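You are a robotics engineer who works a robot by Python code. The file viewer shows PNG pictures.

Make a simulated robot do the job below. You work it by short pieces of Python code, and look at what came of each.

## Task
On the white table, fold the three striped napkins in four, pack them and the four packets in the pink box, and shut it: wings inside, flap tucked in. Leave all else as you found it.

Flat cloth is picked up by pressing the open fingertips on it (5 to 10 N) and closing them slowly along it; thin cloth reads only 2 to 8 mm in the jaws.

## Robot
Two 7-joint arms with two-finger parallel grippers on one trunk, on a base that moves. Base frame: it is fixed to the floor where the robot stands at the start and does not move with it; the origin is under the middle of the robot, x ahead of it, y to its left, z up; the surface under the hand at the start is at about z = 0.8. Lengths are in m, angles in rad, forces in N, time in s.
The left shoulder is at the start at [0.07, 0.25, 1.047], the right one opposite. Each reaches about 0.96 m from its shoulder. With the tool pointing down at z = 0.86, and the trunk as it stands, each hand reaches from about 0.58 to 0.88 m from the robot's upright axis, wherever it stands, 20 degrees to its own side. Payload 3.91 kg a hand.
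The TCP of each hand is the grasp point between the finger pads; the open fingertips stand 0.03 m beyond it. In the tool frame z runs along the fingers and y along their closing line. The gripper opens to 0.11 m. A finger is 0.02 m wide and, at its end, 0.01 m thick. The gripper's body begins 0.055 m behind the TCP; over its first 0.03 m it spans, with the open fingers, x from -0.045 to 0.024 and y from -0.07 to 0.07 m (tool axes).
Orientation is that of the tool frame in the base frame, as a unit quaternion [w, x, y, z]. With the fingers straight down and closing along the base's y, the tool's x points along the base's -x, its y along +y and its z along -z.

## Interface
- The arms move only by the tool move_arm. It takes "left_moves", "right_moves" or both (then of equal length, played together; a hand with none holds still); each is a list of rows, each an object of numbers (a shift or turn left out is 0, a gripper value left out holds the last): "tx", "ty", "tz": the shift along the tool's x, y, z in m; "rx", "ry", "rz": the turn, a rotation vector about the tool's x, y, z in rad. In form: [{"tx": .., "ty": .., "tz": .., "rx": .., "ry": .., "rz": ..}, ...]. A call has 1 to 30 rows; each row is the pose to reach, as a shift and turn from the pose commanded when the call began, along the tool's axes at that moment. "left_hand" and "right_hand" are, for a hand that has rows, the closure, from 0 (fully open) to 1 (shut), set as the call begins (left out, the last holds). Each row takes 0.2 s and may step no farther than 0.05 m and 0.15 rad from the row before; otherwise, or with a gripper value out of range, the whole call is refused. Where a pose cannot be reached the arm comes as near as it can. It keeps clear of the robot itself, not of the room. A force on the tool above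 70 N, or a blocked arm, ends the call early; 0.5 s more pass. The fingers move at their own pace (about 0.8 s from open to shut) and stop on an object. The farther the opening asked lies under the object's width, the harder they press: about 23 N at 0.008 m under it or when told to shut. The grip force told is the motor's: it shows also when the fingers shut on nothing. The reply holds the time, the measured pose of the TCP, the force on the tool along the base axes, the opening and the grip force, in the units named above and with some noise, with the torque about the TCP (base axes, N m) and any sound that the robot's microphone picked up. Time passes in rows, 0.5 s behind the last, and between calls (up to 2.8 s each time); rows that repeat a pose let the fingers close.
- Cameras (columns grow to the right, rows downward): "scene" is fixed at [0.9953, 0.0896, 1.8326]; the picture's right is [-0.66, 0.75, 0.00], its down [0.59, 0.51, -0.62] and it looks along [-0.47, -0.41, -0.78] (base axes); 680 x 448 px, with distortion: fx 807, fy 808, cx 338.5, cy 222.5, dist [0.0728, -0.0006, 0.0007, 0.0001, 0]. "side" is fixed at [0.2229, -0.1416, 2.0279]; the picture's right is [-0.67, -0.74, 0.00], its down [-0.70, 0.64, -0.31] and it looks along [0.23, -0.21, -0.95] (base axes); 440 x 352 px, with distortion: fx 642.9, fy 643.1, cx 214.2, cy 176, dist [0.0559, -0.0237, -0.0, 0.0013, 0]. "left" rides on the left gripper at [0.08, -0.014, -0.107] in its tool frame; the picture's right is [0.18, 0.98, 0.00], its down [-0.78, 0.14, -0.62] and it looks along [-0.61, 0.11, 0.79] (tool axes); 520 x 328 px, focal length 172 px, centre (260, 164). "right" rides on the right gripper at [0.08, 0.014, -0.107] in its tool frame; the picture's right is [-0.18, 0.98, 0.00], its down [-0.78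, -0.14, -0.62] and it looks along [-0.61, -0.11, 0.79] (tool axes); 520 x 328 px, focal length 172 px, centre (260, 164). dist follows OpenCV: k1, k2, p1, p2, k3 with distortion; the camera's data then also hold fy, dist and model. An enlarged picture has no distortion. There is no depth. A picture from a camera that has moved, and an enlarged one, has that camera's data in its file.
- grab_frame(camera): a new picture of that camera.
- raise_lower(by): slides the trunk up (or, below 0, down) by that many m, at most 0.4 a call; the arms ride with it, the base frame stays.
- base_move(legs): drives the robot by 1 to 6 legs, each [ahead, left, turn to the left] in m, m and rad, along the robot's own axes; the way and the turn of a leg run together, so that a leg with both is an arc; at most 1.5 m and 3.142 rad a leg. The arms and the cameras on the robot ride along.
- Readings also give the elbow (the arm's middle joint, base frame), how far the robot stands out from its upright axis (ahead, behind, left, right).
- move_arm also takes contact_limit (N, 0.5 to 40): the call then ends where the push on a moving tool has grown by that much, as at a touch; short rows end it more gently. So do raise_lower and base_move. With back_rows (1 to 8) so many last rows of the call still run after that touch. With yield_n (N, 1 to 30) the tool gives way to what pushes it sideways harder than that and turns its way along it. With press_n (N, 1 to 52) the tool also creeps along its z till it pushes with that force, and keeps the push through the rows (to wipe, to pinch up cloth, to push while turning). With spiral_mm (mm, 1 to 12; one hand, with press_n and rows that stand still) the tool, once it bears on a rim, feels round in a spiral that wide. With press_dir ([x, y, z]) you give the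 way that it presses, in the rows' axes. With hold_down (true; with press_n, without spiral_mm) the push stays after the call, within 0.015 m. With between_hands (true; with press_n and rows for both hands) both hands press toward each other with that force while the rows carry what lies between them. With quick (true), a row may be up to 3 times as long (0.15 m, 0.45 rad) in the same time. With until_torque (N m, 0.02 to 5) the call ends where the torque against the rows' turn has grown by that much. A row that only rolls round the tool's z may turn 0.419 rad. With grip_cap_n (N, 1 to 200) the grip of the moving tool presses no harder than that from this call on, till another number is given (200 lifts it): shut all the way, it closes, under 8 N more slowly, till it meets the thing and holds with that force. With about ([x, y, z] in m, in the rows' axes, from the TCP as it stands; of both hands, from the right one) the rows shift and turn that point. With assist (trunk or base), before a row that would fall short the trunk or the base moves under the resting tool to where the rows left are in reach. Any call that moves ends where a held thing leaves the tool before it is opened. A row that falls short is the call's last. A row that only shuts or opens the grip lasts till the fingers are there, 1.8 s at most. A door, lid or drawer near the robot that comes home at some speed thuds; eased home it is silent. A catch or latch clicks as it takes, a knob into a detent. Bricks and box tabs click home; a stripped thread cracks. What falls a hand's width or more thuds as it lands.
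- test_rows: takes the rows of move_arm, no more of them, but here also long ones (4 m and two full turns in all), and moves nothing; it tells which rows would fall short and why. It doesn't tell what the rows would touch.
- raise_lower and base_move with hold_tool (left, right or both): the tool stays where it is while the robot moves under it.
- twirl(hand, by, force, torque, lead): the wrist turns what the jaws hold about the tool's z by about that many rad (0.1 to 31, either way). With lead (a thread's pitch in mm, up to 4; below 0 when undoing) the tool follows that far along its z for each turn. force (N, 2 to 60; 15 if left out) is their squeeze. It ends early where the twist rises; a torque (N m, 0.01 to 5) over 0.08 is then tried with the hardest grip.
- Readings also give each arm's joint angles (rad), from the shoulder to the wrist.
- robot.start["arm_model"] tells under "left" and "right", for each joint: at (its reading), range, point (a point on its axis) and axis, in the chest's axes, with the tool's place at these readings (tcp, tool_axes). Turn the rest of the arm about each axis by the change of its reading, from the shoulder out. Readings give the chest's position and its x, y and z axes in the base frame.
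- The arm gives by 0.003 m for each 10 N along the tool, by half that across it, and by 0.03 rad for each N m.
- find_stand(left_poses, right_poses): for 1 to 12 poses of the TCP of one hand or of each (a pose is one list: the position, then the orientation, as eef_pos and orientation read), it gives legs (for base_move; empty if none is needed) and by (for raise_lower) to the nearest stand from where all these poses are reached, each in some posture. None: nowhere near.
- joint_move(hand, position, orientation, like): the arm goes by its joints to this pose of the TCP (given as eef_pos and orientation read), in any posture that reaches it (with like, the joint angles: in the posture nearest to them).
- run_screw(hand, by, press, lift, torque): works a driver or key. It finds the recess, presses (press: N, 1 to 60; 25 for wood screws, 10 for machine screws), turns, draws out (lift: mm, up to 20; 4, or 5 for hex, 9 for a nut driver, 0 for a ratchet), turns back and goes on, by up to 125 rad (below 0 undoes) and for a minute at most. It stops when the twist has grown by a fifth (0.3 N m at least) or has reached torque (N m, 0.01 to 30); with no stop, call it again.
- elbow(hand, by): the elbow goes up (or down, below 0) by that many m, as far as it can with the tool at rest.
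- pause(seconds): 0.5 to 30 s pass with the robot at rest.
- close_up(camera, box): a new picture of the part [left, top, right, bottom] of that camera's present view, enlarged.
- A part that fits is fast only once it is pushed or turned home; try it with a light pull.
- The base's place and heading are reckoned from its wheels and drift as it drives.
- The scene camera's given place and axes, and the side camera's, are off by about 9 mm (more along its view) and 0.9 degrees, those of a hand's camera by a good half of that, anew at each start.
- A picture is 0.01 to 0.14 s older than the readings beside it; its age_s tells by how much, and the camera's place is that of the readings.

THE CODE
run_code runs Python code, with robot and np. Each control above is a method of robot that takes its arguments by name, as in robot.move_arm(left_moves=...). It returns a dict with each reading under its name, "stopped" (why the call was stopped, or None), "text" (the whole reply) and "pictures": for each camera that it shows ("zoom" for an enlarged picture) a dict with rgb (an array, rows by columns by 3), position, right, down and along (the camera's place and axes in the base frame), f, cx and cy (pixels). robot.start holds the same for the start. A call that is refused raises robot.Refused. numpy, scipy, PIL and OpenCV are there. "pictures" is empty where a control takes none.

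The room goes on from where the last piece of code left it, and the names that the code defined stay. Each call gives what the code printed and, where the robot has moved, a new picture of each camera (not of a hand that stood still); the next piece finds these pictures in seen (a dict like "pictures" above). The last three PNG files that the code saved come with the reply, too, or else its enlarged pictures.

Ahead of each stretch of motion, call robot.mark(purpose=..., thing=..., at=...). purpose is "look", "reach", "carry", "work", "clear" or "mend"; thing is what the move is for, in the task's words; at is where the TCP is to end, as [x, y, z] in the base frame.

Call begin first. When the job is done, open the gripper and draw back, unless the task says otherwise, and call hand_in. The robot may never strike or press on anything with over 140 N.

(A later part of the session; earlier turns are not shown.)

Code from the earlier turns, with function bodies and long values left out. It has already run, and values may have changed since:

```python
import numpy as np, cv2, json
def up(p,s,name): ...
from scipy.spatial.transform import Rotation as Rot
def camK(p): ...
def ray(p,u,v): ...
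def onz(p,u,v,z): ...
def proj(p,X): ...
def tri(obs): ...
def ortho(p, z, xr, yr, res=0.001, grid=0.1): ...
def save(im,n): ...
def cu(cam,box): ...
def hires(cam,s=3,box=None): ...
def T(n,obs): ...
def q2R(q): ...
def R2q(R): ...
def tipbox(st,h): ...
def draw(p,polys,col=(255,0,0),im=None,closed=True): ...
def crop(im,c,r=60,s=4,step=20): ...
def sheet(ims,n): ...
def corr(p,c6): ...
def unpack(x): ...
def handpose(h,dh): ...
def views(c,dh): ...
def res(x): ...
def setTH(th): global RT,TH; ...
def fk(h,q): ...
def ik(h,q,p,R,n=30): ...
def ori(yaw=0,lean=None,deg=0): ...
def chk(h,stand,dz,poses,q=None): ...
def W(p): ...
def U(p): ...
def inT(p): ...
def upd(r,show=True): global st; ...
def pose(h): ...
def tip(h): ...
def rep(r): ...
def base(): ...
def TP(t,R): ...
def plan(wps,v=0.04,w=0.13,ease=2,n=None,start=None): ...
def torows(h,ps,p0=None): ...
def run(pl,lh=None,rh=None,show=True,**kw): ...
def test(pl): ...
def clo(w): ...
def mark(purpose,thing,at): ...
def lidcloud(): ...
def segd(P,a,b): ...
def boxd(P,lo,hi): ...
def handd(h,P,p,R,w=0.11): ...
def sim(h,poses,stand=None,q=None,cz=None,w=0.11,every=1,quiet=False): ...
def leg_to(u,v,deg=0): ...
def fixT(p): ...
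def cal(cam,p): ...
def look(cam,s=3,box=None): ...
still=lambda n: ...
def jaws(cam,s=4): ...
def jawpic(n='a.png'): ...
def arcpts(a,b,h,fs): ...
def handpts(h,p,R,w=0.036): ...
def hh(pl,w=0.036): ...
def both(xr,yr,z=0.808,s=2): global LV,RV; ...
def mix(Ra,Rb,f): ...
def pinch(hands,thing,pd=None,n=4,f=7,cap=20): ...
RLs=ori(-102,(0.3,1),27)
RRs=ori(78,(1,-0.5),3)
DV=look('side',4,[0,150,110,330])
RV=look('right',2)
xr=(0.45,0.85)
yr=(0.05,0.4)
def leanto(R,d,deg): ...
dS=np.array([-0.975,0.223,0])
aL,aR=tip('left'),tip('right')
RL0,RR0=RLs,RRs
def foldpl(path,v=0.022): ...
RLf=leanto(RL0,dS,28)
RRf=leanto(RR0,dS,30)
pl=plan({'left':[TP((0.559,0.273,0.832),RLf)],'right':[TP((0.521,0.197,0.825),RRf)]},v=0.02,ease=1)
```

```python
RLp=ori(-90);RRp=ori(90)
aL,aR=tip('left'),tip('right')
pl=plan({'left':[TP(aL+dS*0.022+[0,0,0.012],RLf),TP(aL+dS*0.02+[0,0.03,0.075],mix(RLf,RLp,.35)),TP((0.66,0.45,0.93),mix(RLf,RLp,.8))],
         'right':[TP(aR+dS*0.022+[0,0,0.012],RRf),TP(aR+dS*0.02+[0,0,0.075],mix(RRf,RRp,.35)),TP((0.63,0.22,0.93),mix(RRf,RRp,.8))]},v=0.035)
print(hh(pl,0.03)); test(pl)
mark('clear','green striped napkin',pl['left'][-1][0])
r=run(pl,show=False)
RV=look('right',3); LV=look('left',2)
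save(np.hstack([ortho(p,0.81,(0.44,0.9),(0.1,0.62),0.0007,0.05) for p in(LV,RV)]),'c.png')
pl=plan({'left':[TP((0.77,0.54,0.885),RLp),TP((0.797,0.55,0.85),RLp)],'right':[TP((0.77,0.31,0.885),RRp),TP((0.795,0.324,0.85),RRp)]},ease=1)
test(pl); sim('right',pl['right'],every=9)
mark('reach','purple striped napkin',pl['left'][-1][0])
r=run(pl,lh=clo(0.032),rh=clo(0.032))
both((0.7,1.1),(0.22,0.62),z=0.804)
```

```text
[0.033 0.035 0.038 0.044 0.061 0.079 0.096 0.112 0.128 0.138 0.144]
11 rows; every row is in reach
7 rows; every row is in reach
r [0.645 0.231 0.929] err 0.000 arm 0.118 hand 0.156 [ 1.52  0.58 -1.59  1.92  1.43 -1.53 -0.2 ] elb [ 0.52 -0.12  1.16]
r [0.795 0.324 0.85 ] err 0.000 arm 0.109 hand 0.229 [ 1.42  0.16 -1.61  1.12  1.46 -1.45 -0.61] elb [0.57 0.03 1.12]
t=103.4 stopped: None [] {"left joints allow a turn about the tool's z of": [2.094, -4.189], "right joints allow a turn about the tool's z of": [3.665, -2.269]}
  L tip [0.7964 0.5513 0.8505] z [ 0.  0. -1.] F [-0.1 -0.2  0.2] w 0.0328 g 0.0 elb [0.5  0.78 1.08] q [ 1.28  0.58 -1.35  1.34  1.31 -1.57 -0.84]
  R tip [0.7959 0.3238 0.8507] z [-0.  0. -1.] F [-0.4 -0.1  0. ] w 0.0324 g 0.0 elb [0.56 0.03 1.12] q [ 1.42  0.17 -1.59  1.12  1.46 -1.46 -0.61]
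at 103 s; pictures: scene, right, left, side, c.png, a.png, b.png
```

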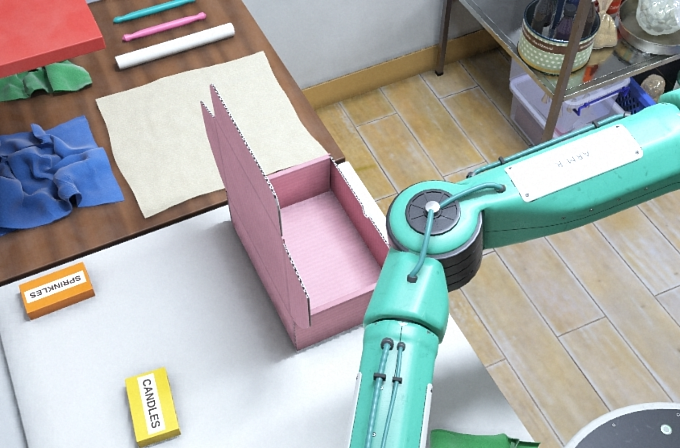

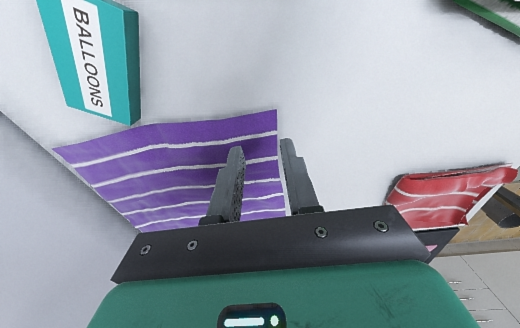

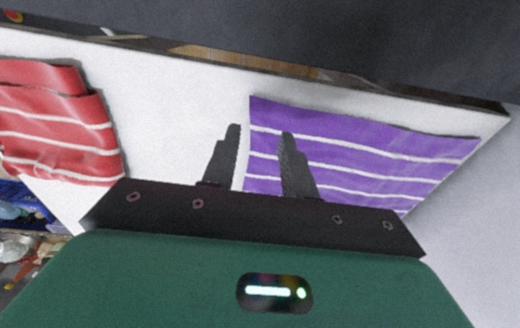

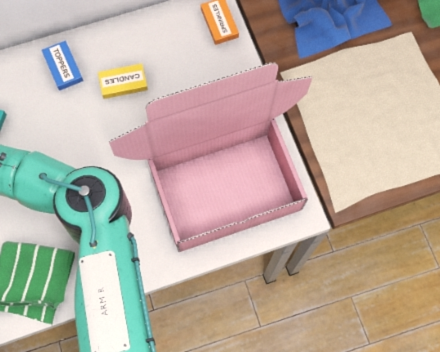

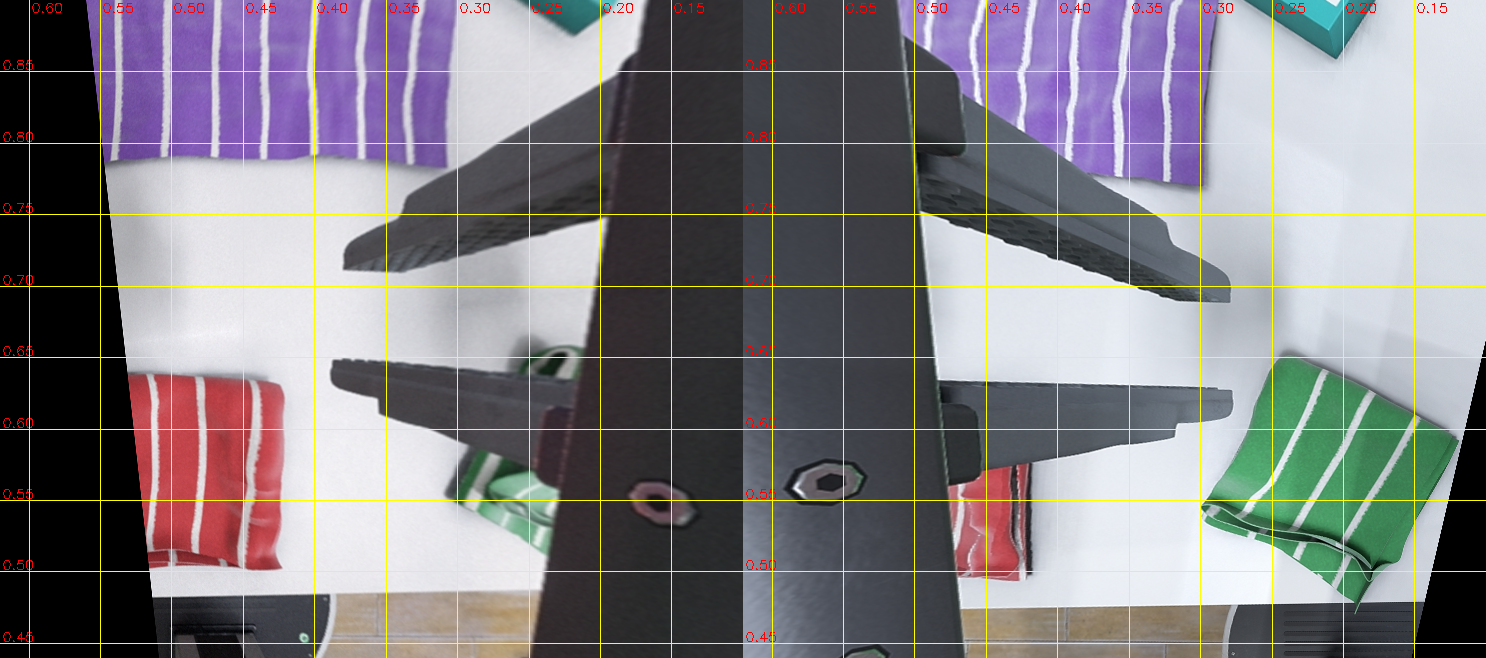

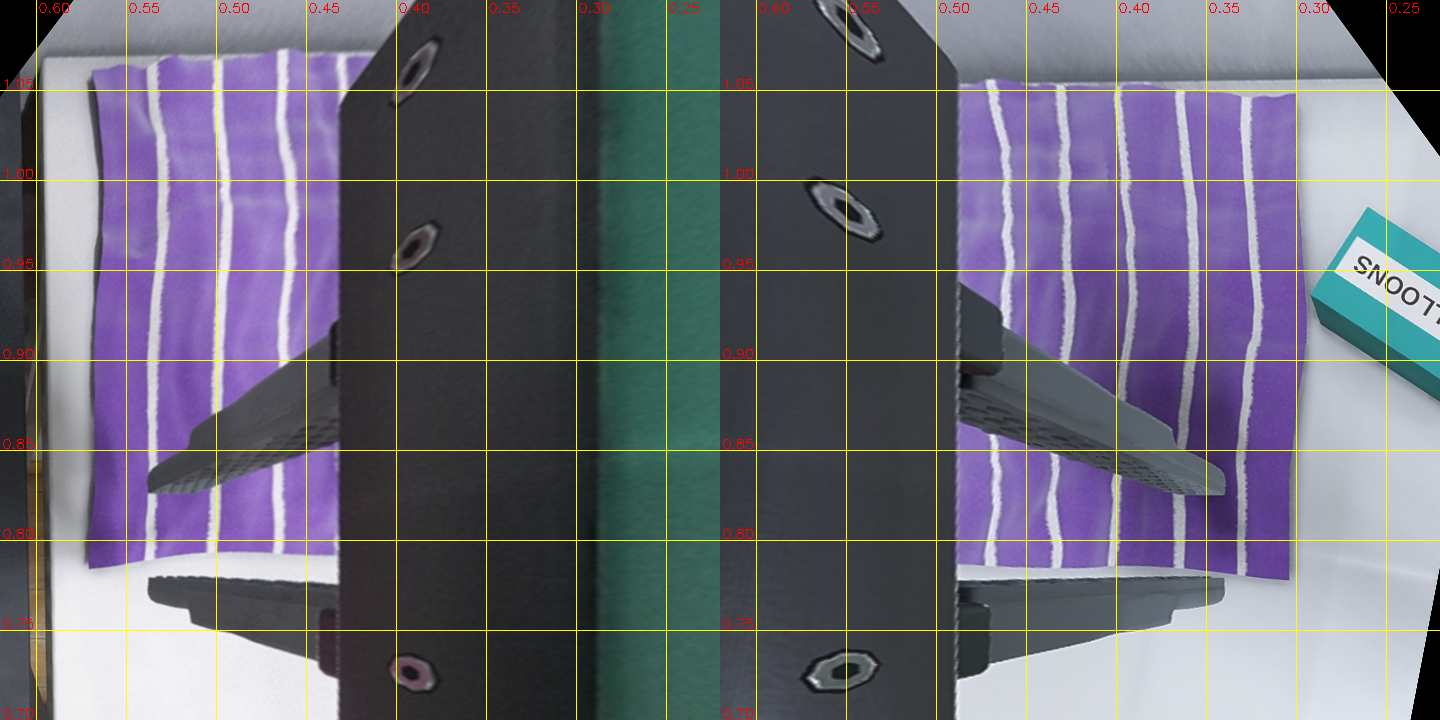

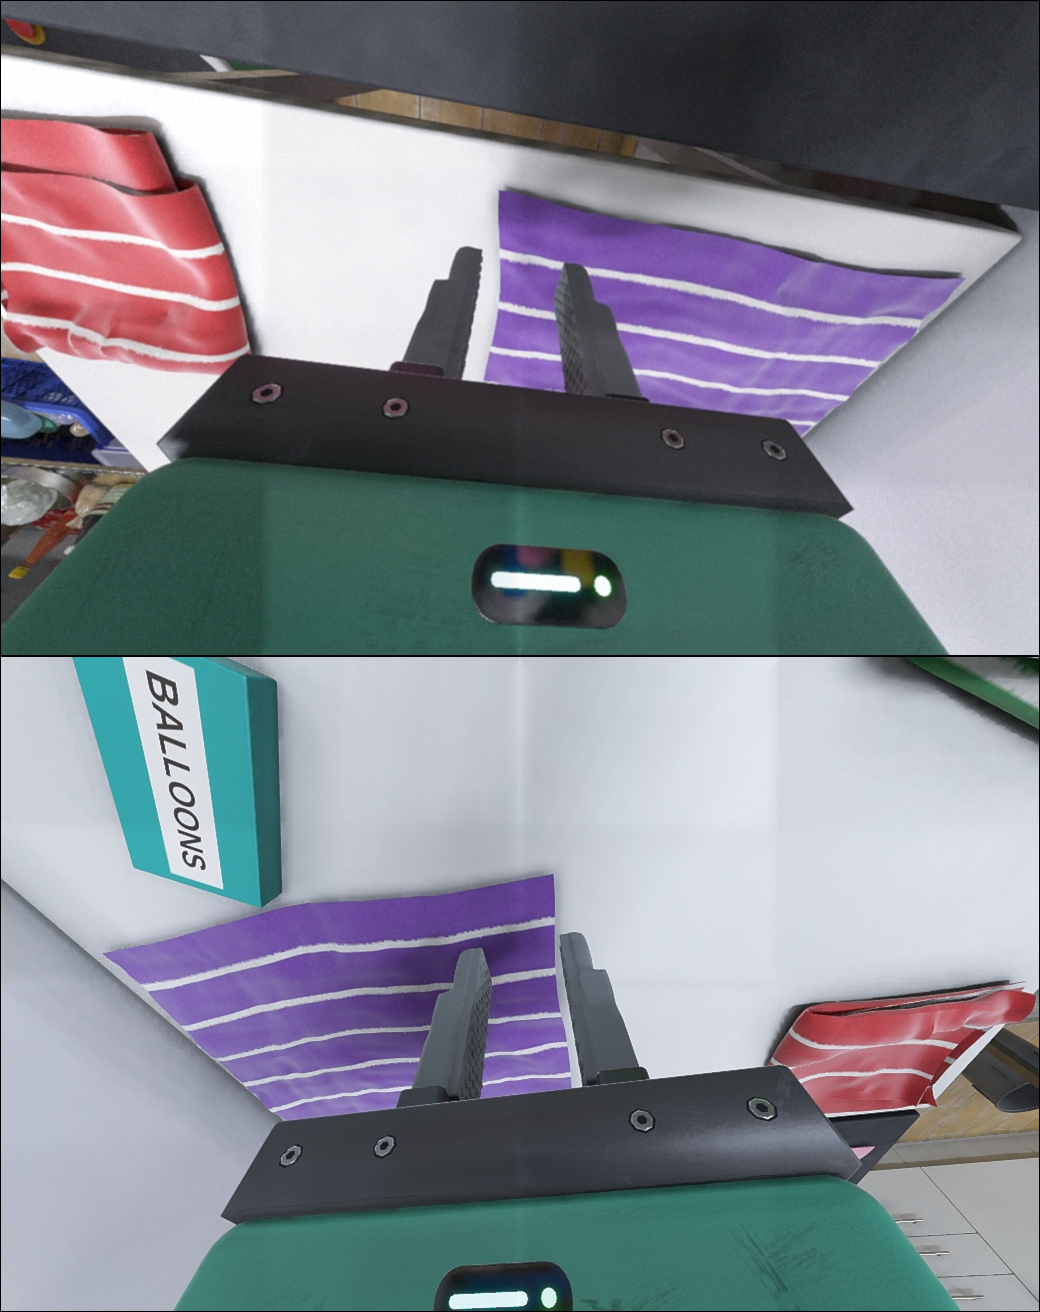

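```python
pl=plan({'left':[TP((0.800,0.550,0.83),RLp),TP((0.800,0.550,0.807),RLp)],'right':[TP((0.794,0.324,0.83),RRp),TP((0.794,0.324,0.804),RRp)]},v=0.03,ease=1)
mark('reach','purple striped napkin',pl['left'][-1][0])
r=run(pl,show=False)
r=pinch(['left','right'],'purple striped napkin',cap=20)
jawpic()
```

```text
t=106.3 stopped: None [] {'left_mean force': [0.07, 0.42, 5.59], 'right_mean force': [-0.56, -0.41, 5.28], "left joints allow a turn about the tool's z of": [2.094, -4.014], "right joints allow a turn about the tool's z of": [3.665, -2.269]}
  L tip [0.8003 0.5496 0.8042] z [ 0.01  0.   -1.  ] F [-0.1  0.3  6.1] w 0.0296 g 0.1 elb [0.5  0.77 1.06] q [ 1.22  0.55 -1.36  1.27  1.27 -1.49 -0.86]
  R tip [0.7939 0.3239 0.8008] z [ 0.01 -0.01 -1.  ] F [-0.4 -1.2  7.7] w 0.0316 g 0.1 elb [0.56 0.04 1.09] q [ 1.36  0.14 -1.64  1.07  1.42 -1.39 -0.63]
t=108.3 stopped: None [] {'left_mean force': [-0.28, 0.58, 6.81], 'right_mean force': [0.11, 0.52, 7.11], "left joints allow a turn about the tool's z of": [2.094, -4.014], "right joints allow a turn about the tool's z of": [3.665, -2.269]}
  L tip [0.7998 0.5496 0.8042] z [ 0.  0. -1.] F [-1.1  0.5  8.5] w 0.002 g 23.0 elb [0.5  0.77 1.06] q [ 1.22  0.55 -1.36  1.27  1.27 -1.49 -0.86]
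  R tip [0.7934 0.3236 0.8009] z [ 0.01 -0.   -1.  ] F [0.  0.4 6.3] w 0.002 g 22.6 elb [0.56 0.04 1.09] q [ 1.36  0.15 -1.63  1.08  1.42 -1.38 -0.63]
at 108 s; pictures: scene, right, left, side, a.png
```

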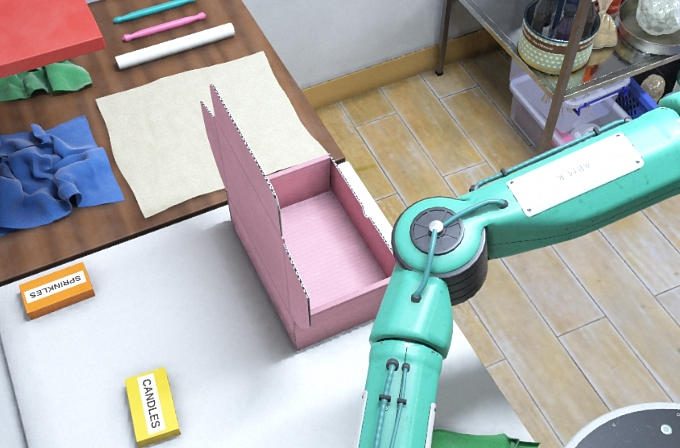

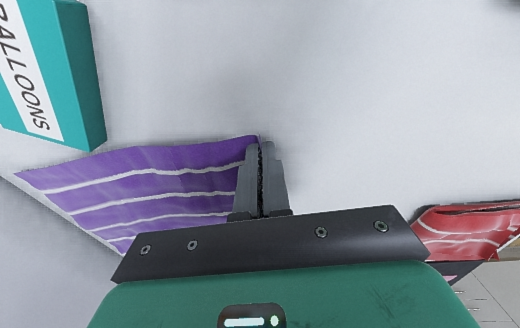

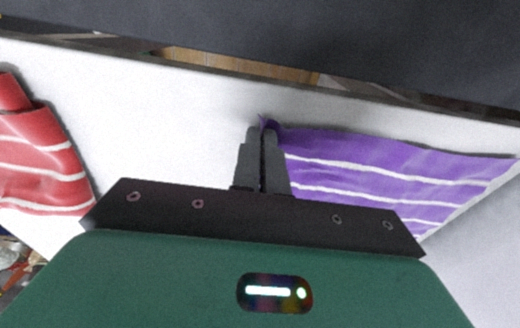

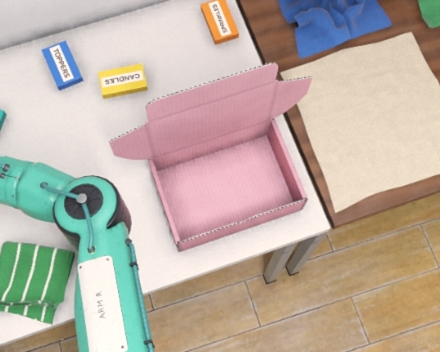

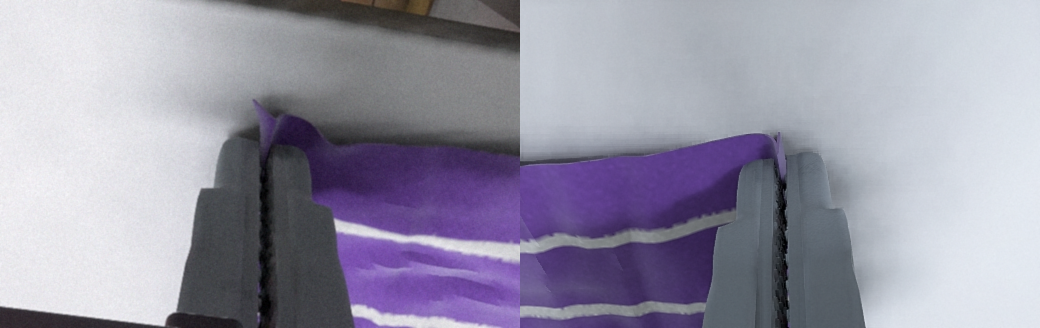

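```python
path=[(0.765,0.86,0),(0.69,0.882,0),(0.607,0.887,0),(0.65,0.897,2),(0.70,0.892,7),(0.752,0.862,15)]
wp={'left':[TP((u,0.5496,z),leanto(RLp,(1,0),g)) for u,z,g in path],'right':[TP((u-0.005,0.3236,z-0.003),leanto(RRp,(1,0),g)) for u,z,g in path]}
pl=plan(wp,v=0.023); test(pl)
mark('work','purple striped napkin',pl['left'][-1][0])
r=run(pl)
both((0.58,0.92),(0.26,0.62),z=0.804)
```

```text
20 rows; every row is in reach
t=112.8 stopped: None [] {"left joints allow a turn about the tool's z of": [2.094, -3.84], "right joints allow a turn about the tool's z of": [3.665, -2.269]}
  L tip [0.7521 0.5497 0.8588] z [-0.26 -0.01 -0.97] F [-0.8  0.   0. ] w 0.002 g 22.6 elb [0.51 0.77 1.08] q [ 1.27  0.55 -1.33  1.28  1.48 -1.77 -0.86]
  R tip [0.7469 0.3234 0.8556] z [-0.27 -0.   -0.96] F [-0.7  0.  -0.7] w 0.002 g 23.2 elb [0.56 0.04 1.11] q [ 1.4   0.15 -1.56  1.07  1.64 -1.64 -0.65]
at 113 s; pictures: scene, right, left, side, a.png, b.png
```

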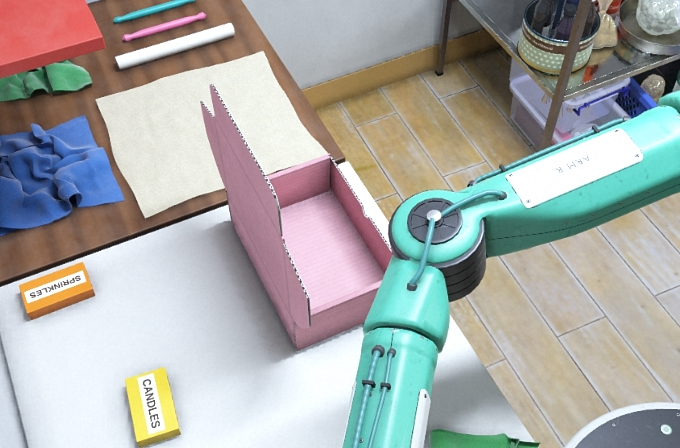

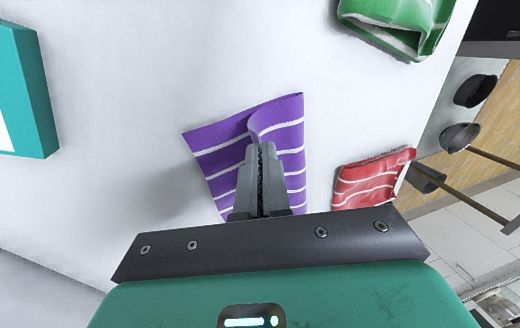

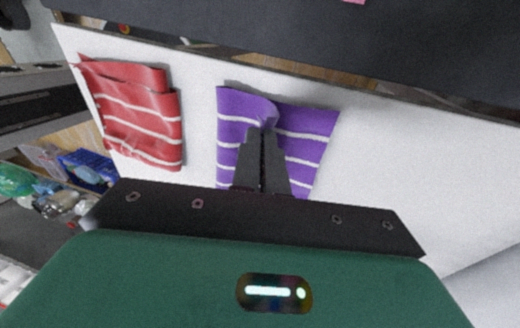

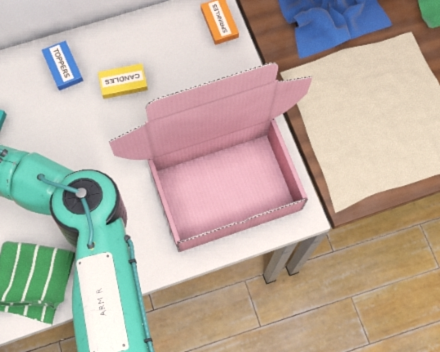

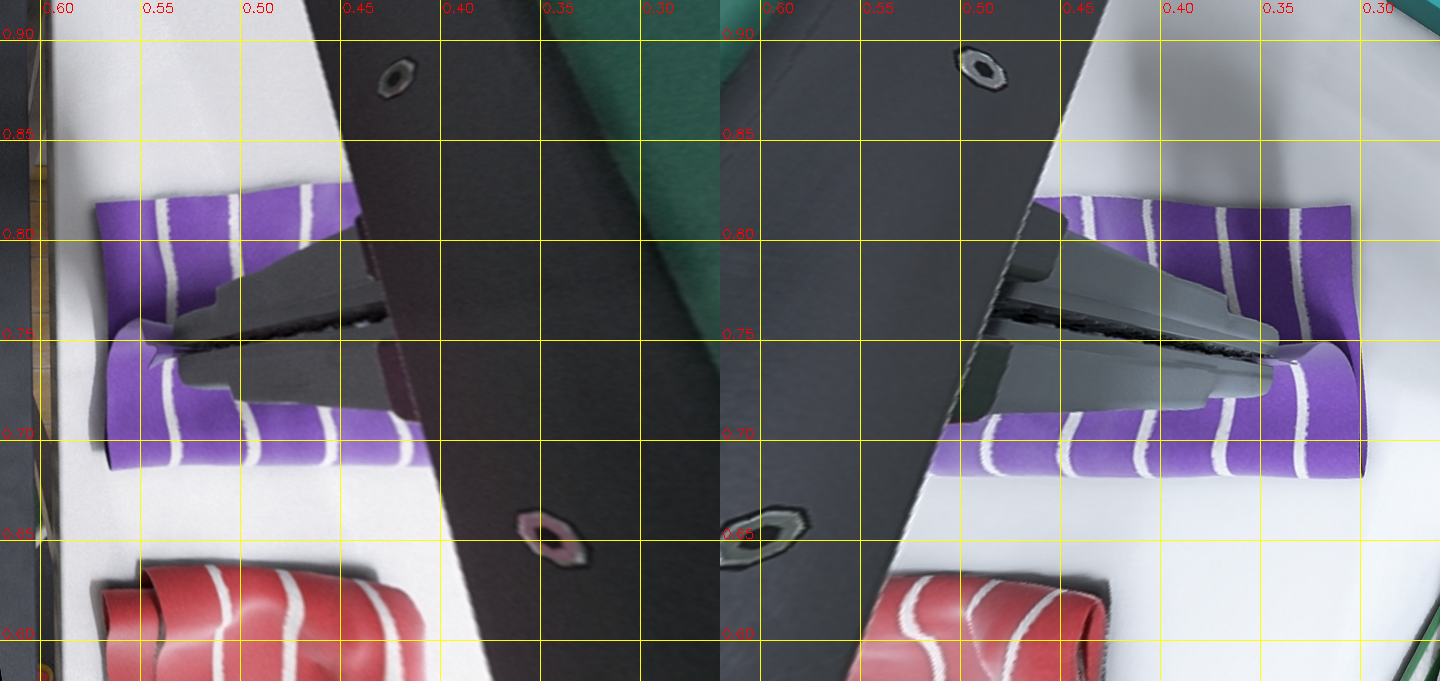

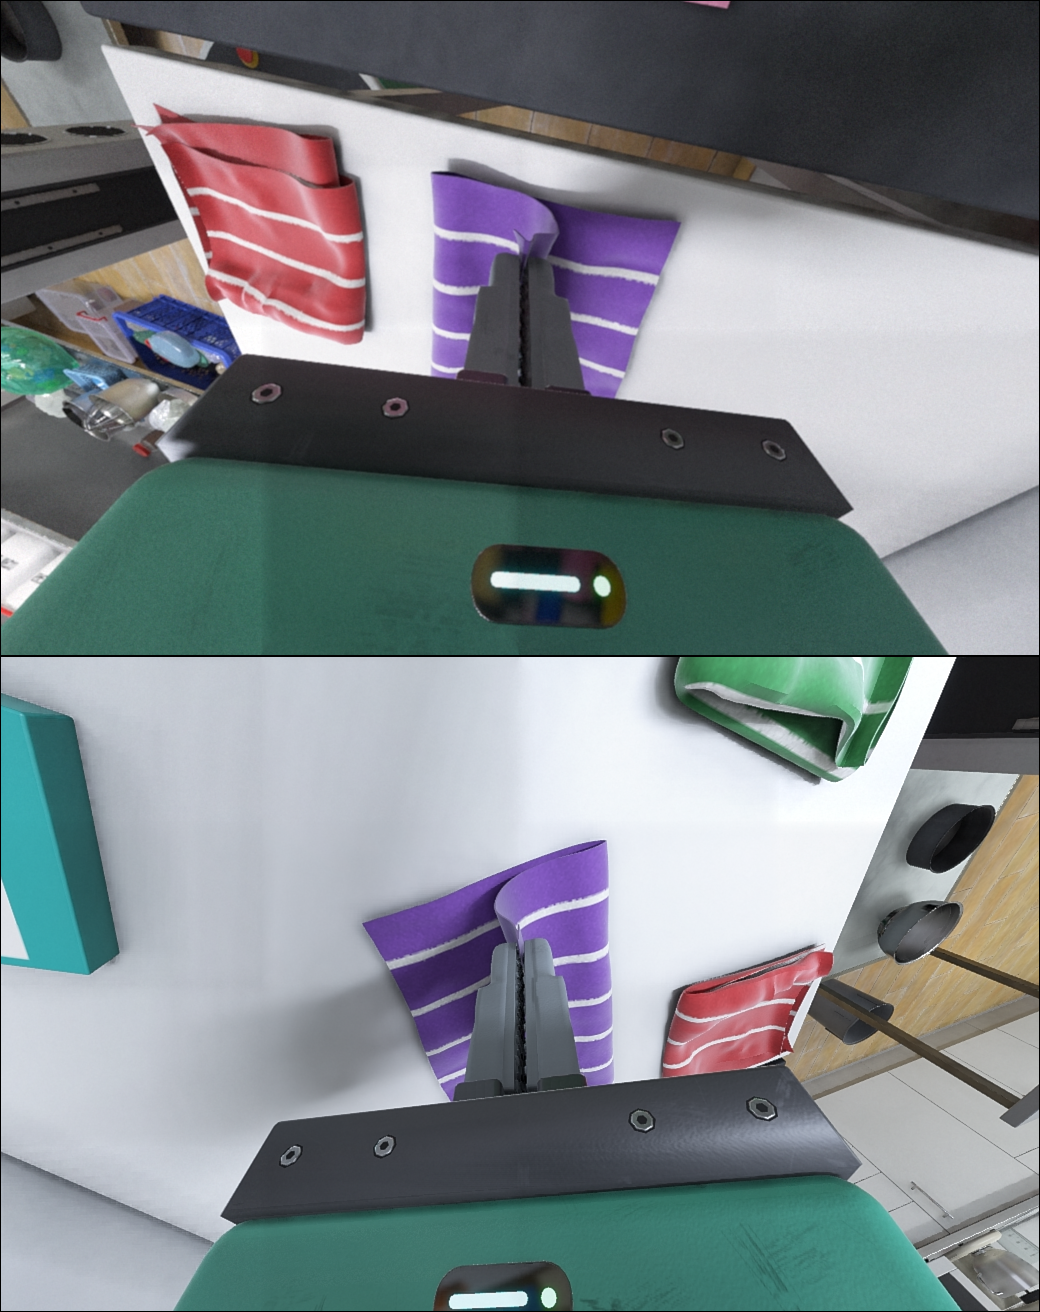

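```python
Ra,Rb=leanto(RLp,(1,0),22),leanto(RRp,(1,0),22)
pl=plan({'left':[TP((0.791,0.551,0.826),Ra)],'right':[TP((0.787,0.3236,0.823),Rb)]},v=0.02,ease=1); test(pl)
mark('work','purple striped napkin',pl['left'][-1][0])
r=run(pl)
mark('clear','purple striped napkin',(0.8,0.55,0.92))
r=upd(robot.move_arm(left_moves=still(1),right_moves=still(1),left_hand=clo(0.032),right_hand=clo(0.032),grip_cap_n=200),False)
jawpic('c.png')
for nm,v0,v1,sg in(('L->R',0.55,0.335,-1),('R->L',0.325,0.54,1)):
    print(nm)
    RF=ori(-180,(1,0),4);RN=ori(0,(-1,0),24)
    sim('left',[TP((0.80,0.55,0.88),ori(-120)),TP((0.80,v0,0.805),RF),TP((0.80,v1,0.825),leanto(RF,(0,sg),25))])
    sim('right',[TP((0.77,0.35,0.88),ori(60)),TP((0.718,v0,0.805),RN),TP((0.718,v1,0.825),leanto(RN,(0,sg),25))])
```

```text
4 rows; every row is in reach
t=114.6 stopped: None [] {"left joints allow a turn about the tool's z of": [1.92, -4.014], "right joints allow a turn about the tool's z of": [3.84, -1.92]}
  L tip [0.7913 0.5513 0.8254] z [-0.38  0.   -0.93] F [-0.9 -0.9  0. ] w 0.002 g 22.7 elb [0.54 0.71 1.07] q [ 1.28  0.37 -1.36  0.88  1.48 -1.82 -1.06]
  R tip [0.7874 0.3239 0.8227] z [-0.37  0.   -0.93] F [-0.7  1.1 -0.7] w 0.002 g 23.1 elb [0.56 0.12 1.09] q [ 1.36 -0.05 -1.55  0.57  1.66 -1.71 -0.94]
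L->R
l [0.8  0.55 0.88] err 0.000 arm 0.526 hand 0.514 [ 1.31  0.58 -1.34  1.34  1.34 -1.6  -1.36] elb [0.51 0.78 1.09]
l [0.8   0.55  0.805] err 0.000 arm 0.523 hand 0.496 [ 1.26  0.53 -1.43  1.21  1.37 -1.51 -2.47] elb [0.52 0.77 1.07]
l [0.8   0.335 0.825] err 0.000 arm 0.229 hand 0.225 [ 1.35 -0.14 -1.63  0.69  1.22 -1.77 -2.28] elb [0.56 0.5  1.09]
r [0.77 0.35 0.88] err 0.000 arm 0.114 hand 0.262 [ 1.45  0.15 -1.59  1.21  1.48 -1.49  0.01] elb [0.57 0.04 1.13]
r [0.718 0.55  0.805] err 0.000 arm 0.202 hand 0.489 [ 1.3  -0.24 -1.71  1.12  0.95 -1.34  1.48] elb [0.55 0.2  1.08]
r [0.718 0.335 0.825] err 0.000 arm 0.102 hand 0.217 [ 1.24  0.51 -1.62  1.79  0.88 -0.94  1.54] elb [ 0.51 -0.1   1.06]
R->L
l [0.8  0.55 0.88] err 0.000 arm 0.526 hand 0.514 [ 1.31  0.58 -1.34  1.34  1.34 -1.6  -1.36] elb [0.51 0.78 1.09]
l [0.8   0.325 0.805] err 0.000 arm 0.306 hand 0.277 [ 1.28  0.08 -1.46  0.94  1.34 -1.52 -2.28] elb [0.56 0.59 1.07]
l [0.8   0.54  0.825] err 0.000 arm 0.604 hand 0.502 [ 1.14  0.63 -1.21  1.2   1.64 -1.39 -2.68] elb [0.49 0.8  1.04]
r [0.77 0.35 0.88] err 0.000 arm 0.114 hand 0.262 [ 1.45  0.15 -1.59  1.21  1.48 -1.49  0.01] elb [0.57 0.04 1.13]
r [0.718 0.325 0.805] err 0.000 arm 0.100 hand 0.264 [ 1.29  0.33 -1.68  1.69  0.86 -1.35  1.47] elb [ 0.54 -0.03  1.07]
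r [0.718 0.54  0.825] err 0.059 arm 0.260 hand 0.493 [ 1.21 -0.39 -1.58  0.8   0.7  -1.73  1.17] elb [0.52 0.25 1.05]
at 116 s; pictures: scene, right, left, side, c.png
```

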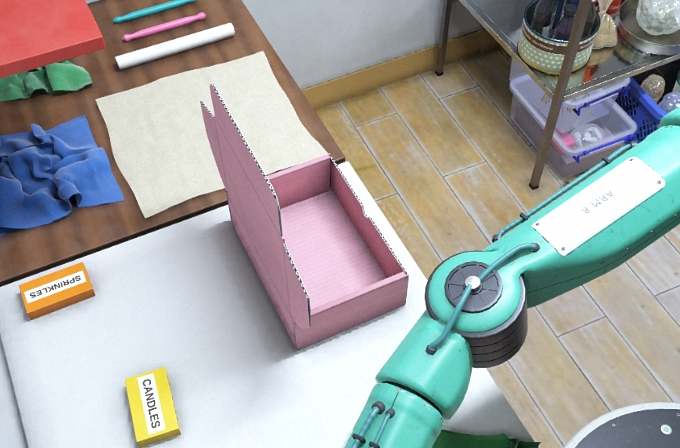

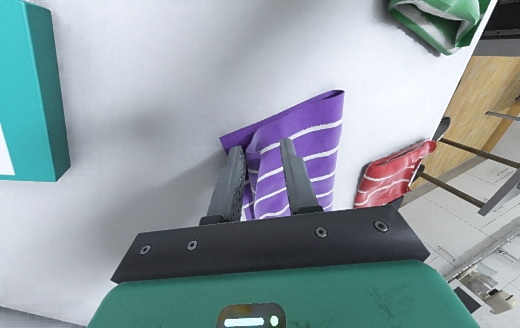

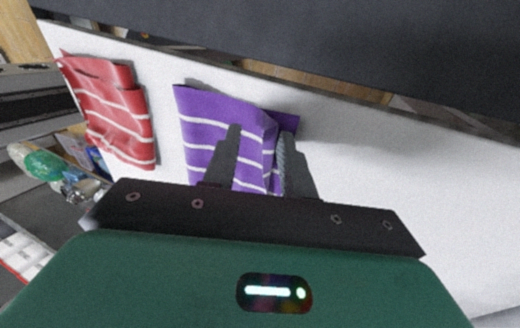

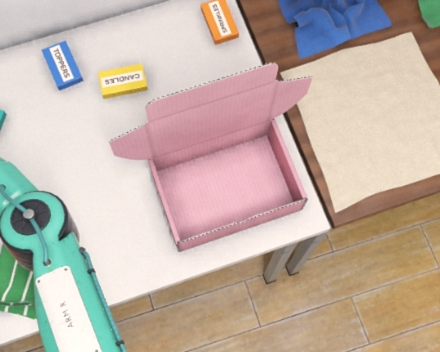

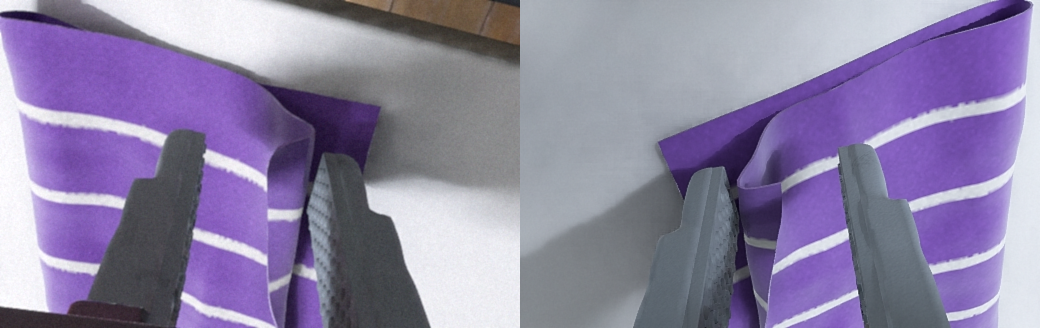

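```python
Ra,Rb=leanto(RLp,(1,0),0),leanto(RRp,(1,0),0)
RF=ori(-180,(1,0.6),4);RN=ori(0,(-1,0.2),24)
pl=plan({'left':[TP((0.793,0.551,0.8105),Ra),TP((0.82,0.551,0.810),Ra),TP((0.85,0.551,0.810),Ra),TP((0.855,0.551,0.84),Ra)],
         'right':[TP((0.789,0.3236,0.8075),Rb),TP((0.816,0.3236,0.807),Rb),TP((0.846,0.3236,0.807),Rb),TP((0.851,0.3236,0.837),Rb)]},v=0.018,w=0.12,ease=1); test(pl)
mark('work','purple striped napkin',pl['left'][-1][0])
r=run(pl)
both((0.6,0.92),(0.26,0.62),z=0.806); jawpic('c.png')
```

```text
10 rows; every row is in reach
t=118.5 stopped: None [] {"left joints allow a turn about the tool's z of": [1.92, -4.014], "right joints allow a turn about the tool's z of": [3.84, -2.094]}
  L tip [0.8545 0.5506 0.8401] z [-0.  0. -1.] F [0.1 0.1 0. ] w 0.032 g 0.0 elb [0.53 0.73 1.08] q [ 1.3   0.44 -1.35  1.04  1.3  -1.54 -0.99]
  R tip [0.8516 0.3232 0.8373] z [-0. -0. -1.] F [-0.   0.3 -0.6] w 0.032 g 0.0 elb [0.56 0.09 1.11] q [ 1.41  0.03 -1.59  0.78  1.48 -1.44 -0.82]
at 118 s; pictures: scene, right, left, side, a.png, b.png, c.png
```

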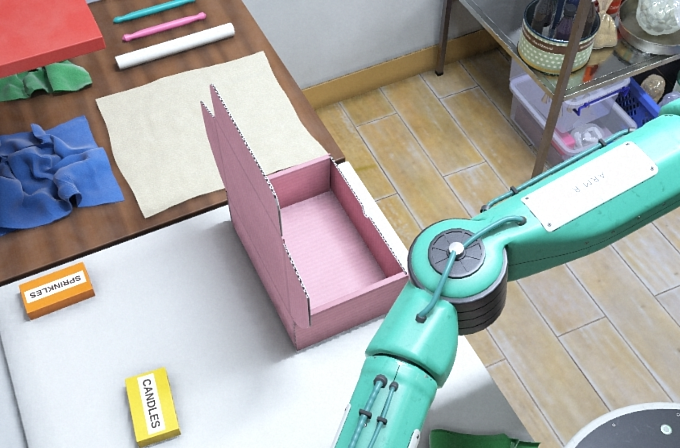

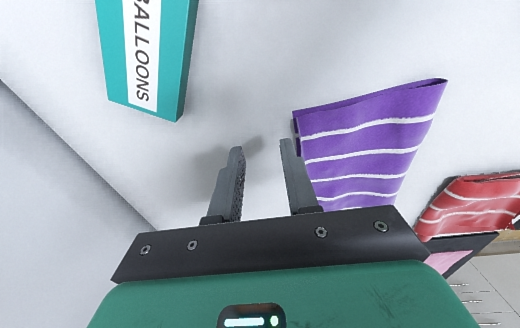

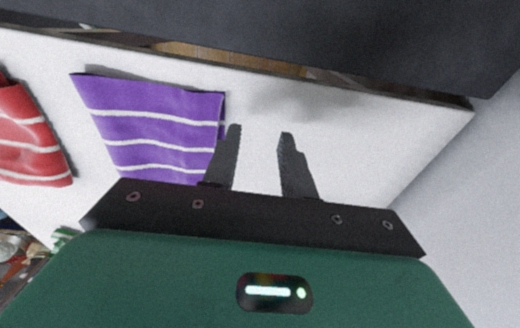

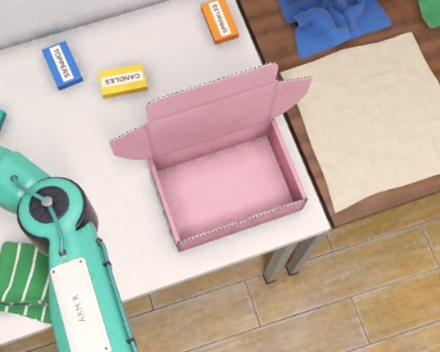

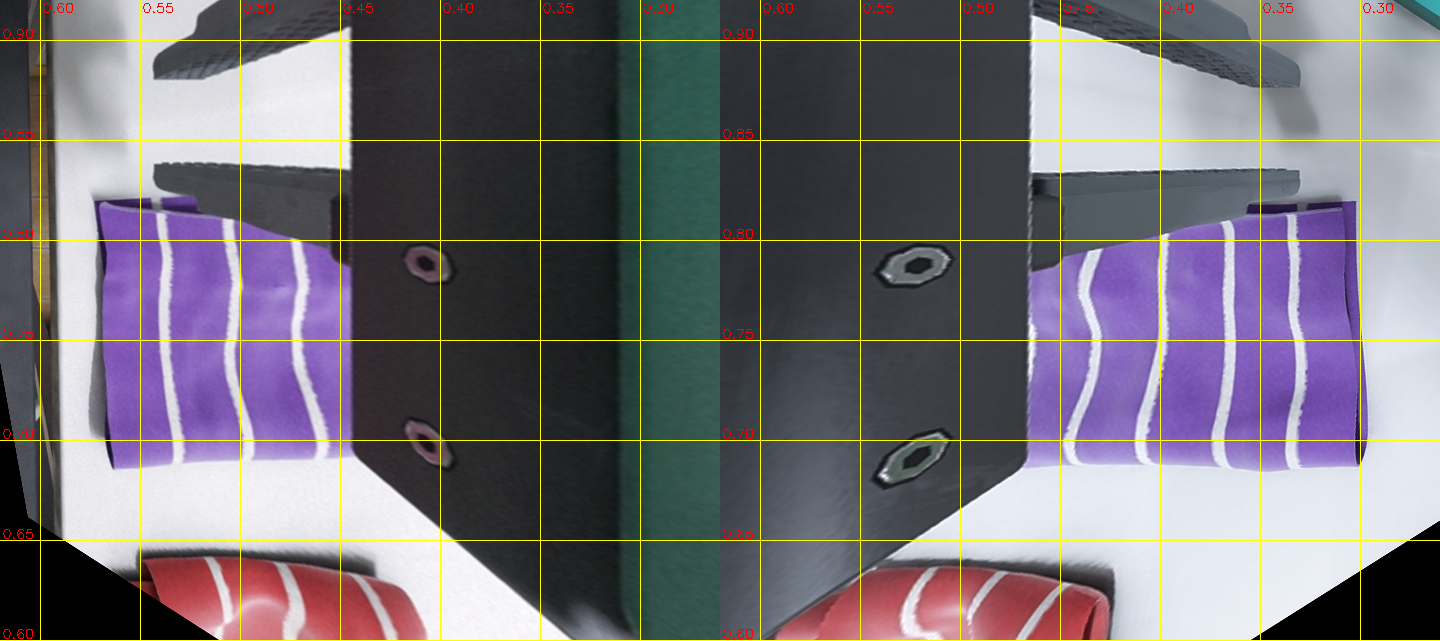

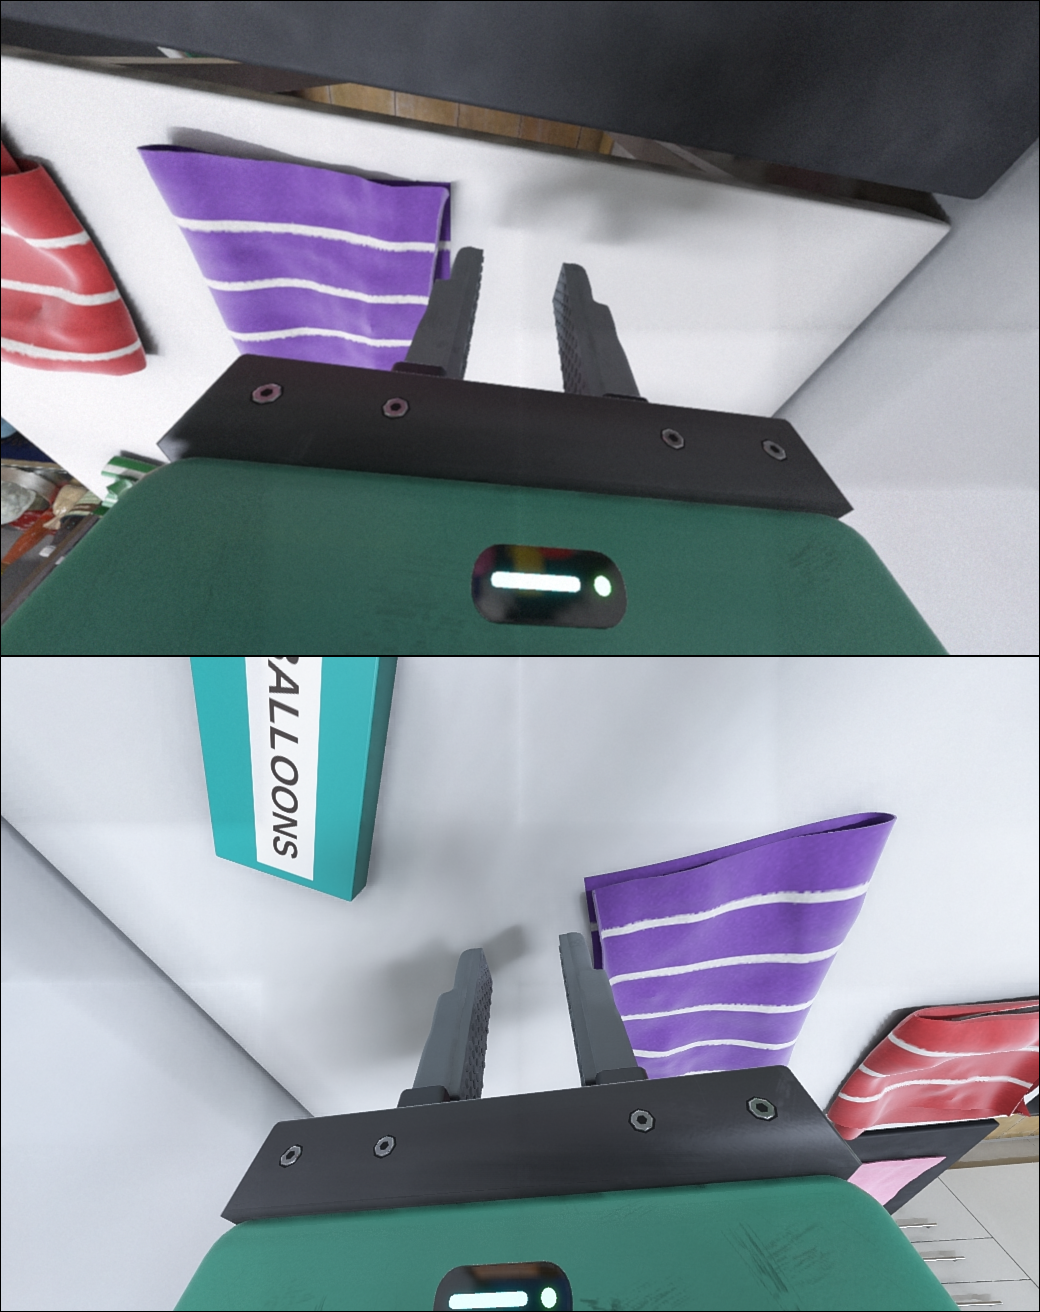

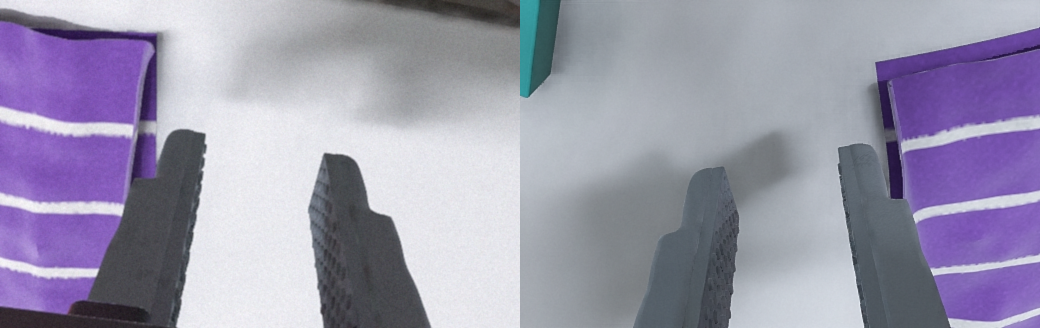

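```python
RF=ori(-180,(1,0.7),6);RN=ori(0,(-1,0.15),24)
pl=plan({'left':[TP((0.84,0.555,0.88),ori(-135,(1,.7),4)),TP((0.80,0.556,0.85),RF)],'right':[TP((0.765,0.41,0.89),ori(45,(-1,0),14)),TP((0.718,0.554,0.85),RN)]},w=0.14)
print(hh(pl)); test(pl); sim('right',pl['right'],every=5);sim('left',pl['left'],every=5)
mark('reach','purple striped napkin',pl['left'][-1][0])
r=run(pl,lh=clo(0.04),rh=clo(0.04))
both((0.6,0.92),(0.26,0.62),z=0.805)
```

```text
[0.121 0.118 0.114 0.11  0.101 0.092 0.083 0.073 0.063 0.053 0.044 0.038 0.035 0.034]
14 rows; every row is in reach
r [0.846 0.326 0.843] err 0.000 arm 0.123 hand 0.250 [ 1.41  0.05 -1.59  0.83  1.47 -1.43 -0.74] elb [0.57 0.08 1.11]
r [0.777 0.391 0.888] err 0.000 arm 0.123 hand 0.308 [ 1.46  0.11 -1.61  1.29  1.3  -1.4   0.27] elb [0.57 0.06 1.13]
r [0.73  0.498 0.873] err 0.000 arm 0.166 hand 0.435 [ 1.41 -0.11 -1.64  1.27  1.07 -1.45  1.16] elb [0.57 0.15 1.12]
r [0.718 0.554 0.85 ] err 0.000 arm 0.217 hand 0.498 [ 1.36 -0.28 -1.65  1.1   0.98 -1.46  1.44] elb [0.55 0.21 1.1 ]
l [0.854 0.551 0.844] err 0.000 arm 0.535 hand 0.529 [ 1.3   0.45 -1.35  1.04  1.31 -1.54 -1.03] elb [0.53 0.74 1.08]
l [0.844 0.555 0.879] err 0.000 arm 0.549 hand 0.532 [ 1.34  0.48 -1.35  1.08  1.39 -1.6  -1.63] elb [0.53 0.75 1.1 ]
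l [0.817 0.556 0.867] err 0.000 arm 0.548 hand 0.508 [ 1.32  0.54 -1.37  1.18  1.43 -1.59 -2.25] elb [0.52 0.77 1.09]
l [0.8   0.556 0.85 ] err 0.000 arm 0.545 hand 0.507 [ 1.29  0.57 -1.38  1.24  1.44 -1.57 -2.49] elb [0.51 0.78 1.09]
t=122.4 stopped: None [] {"left joints allow a turn about the tool's z of": [0.349, -5.585], "right joints allow a turn about the tool's z of": [1.745, -3.316]}
  L tip [0.8003 0.5564 0.8498] z [-0.08 -0.06 -0.99] F [-0.1  0.2  0.1] w 0.04 g 0.0 elb [0.51 0.78 1.09] q [ 1.31  0.56 -1.39  1.23  1.44 -1.56 -2.49]
  R tip [0.7172 0.5543 0.85  ] z [ 0.4  -0.06 -0.91] F [0.3 0.5 0.2] w 0.04 g 0.0 elb [0.54 0.21 1.1 ] q [ 1.38 -0.28 -1.67  1.11  1.   -1.44  1.46]
at 122 s; pictures: scene, right, left, side, a.png, b.png
```

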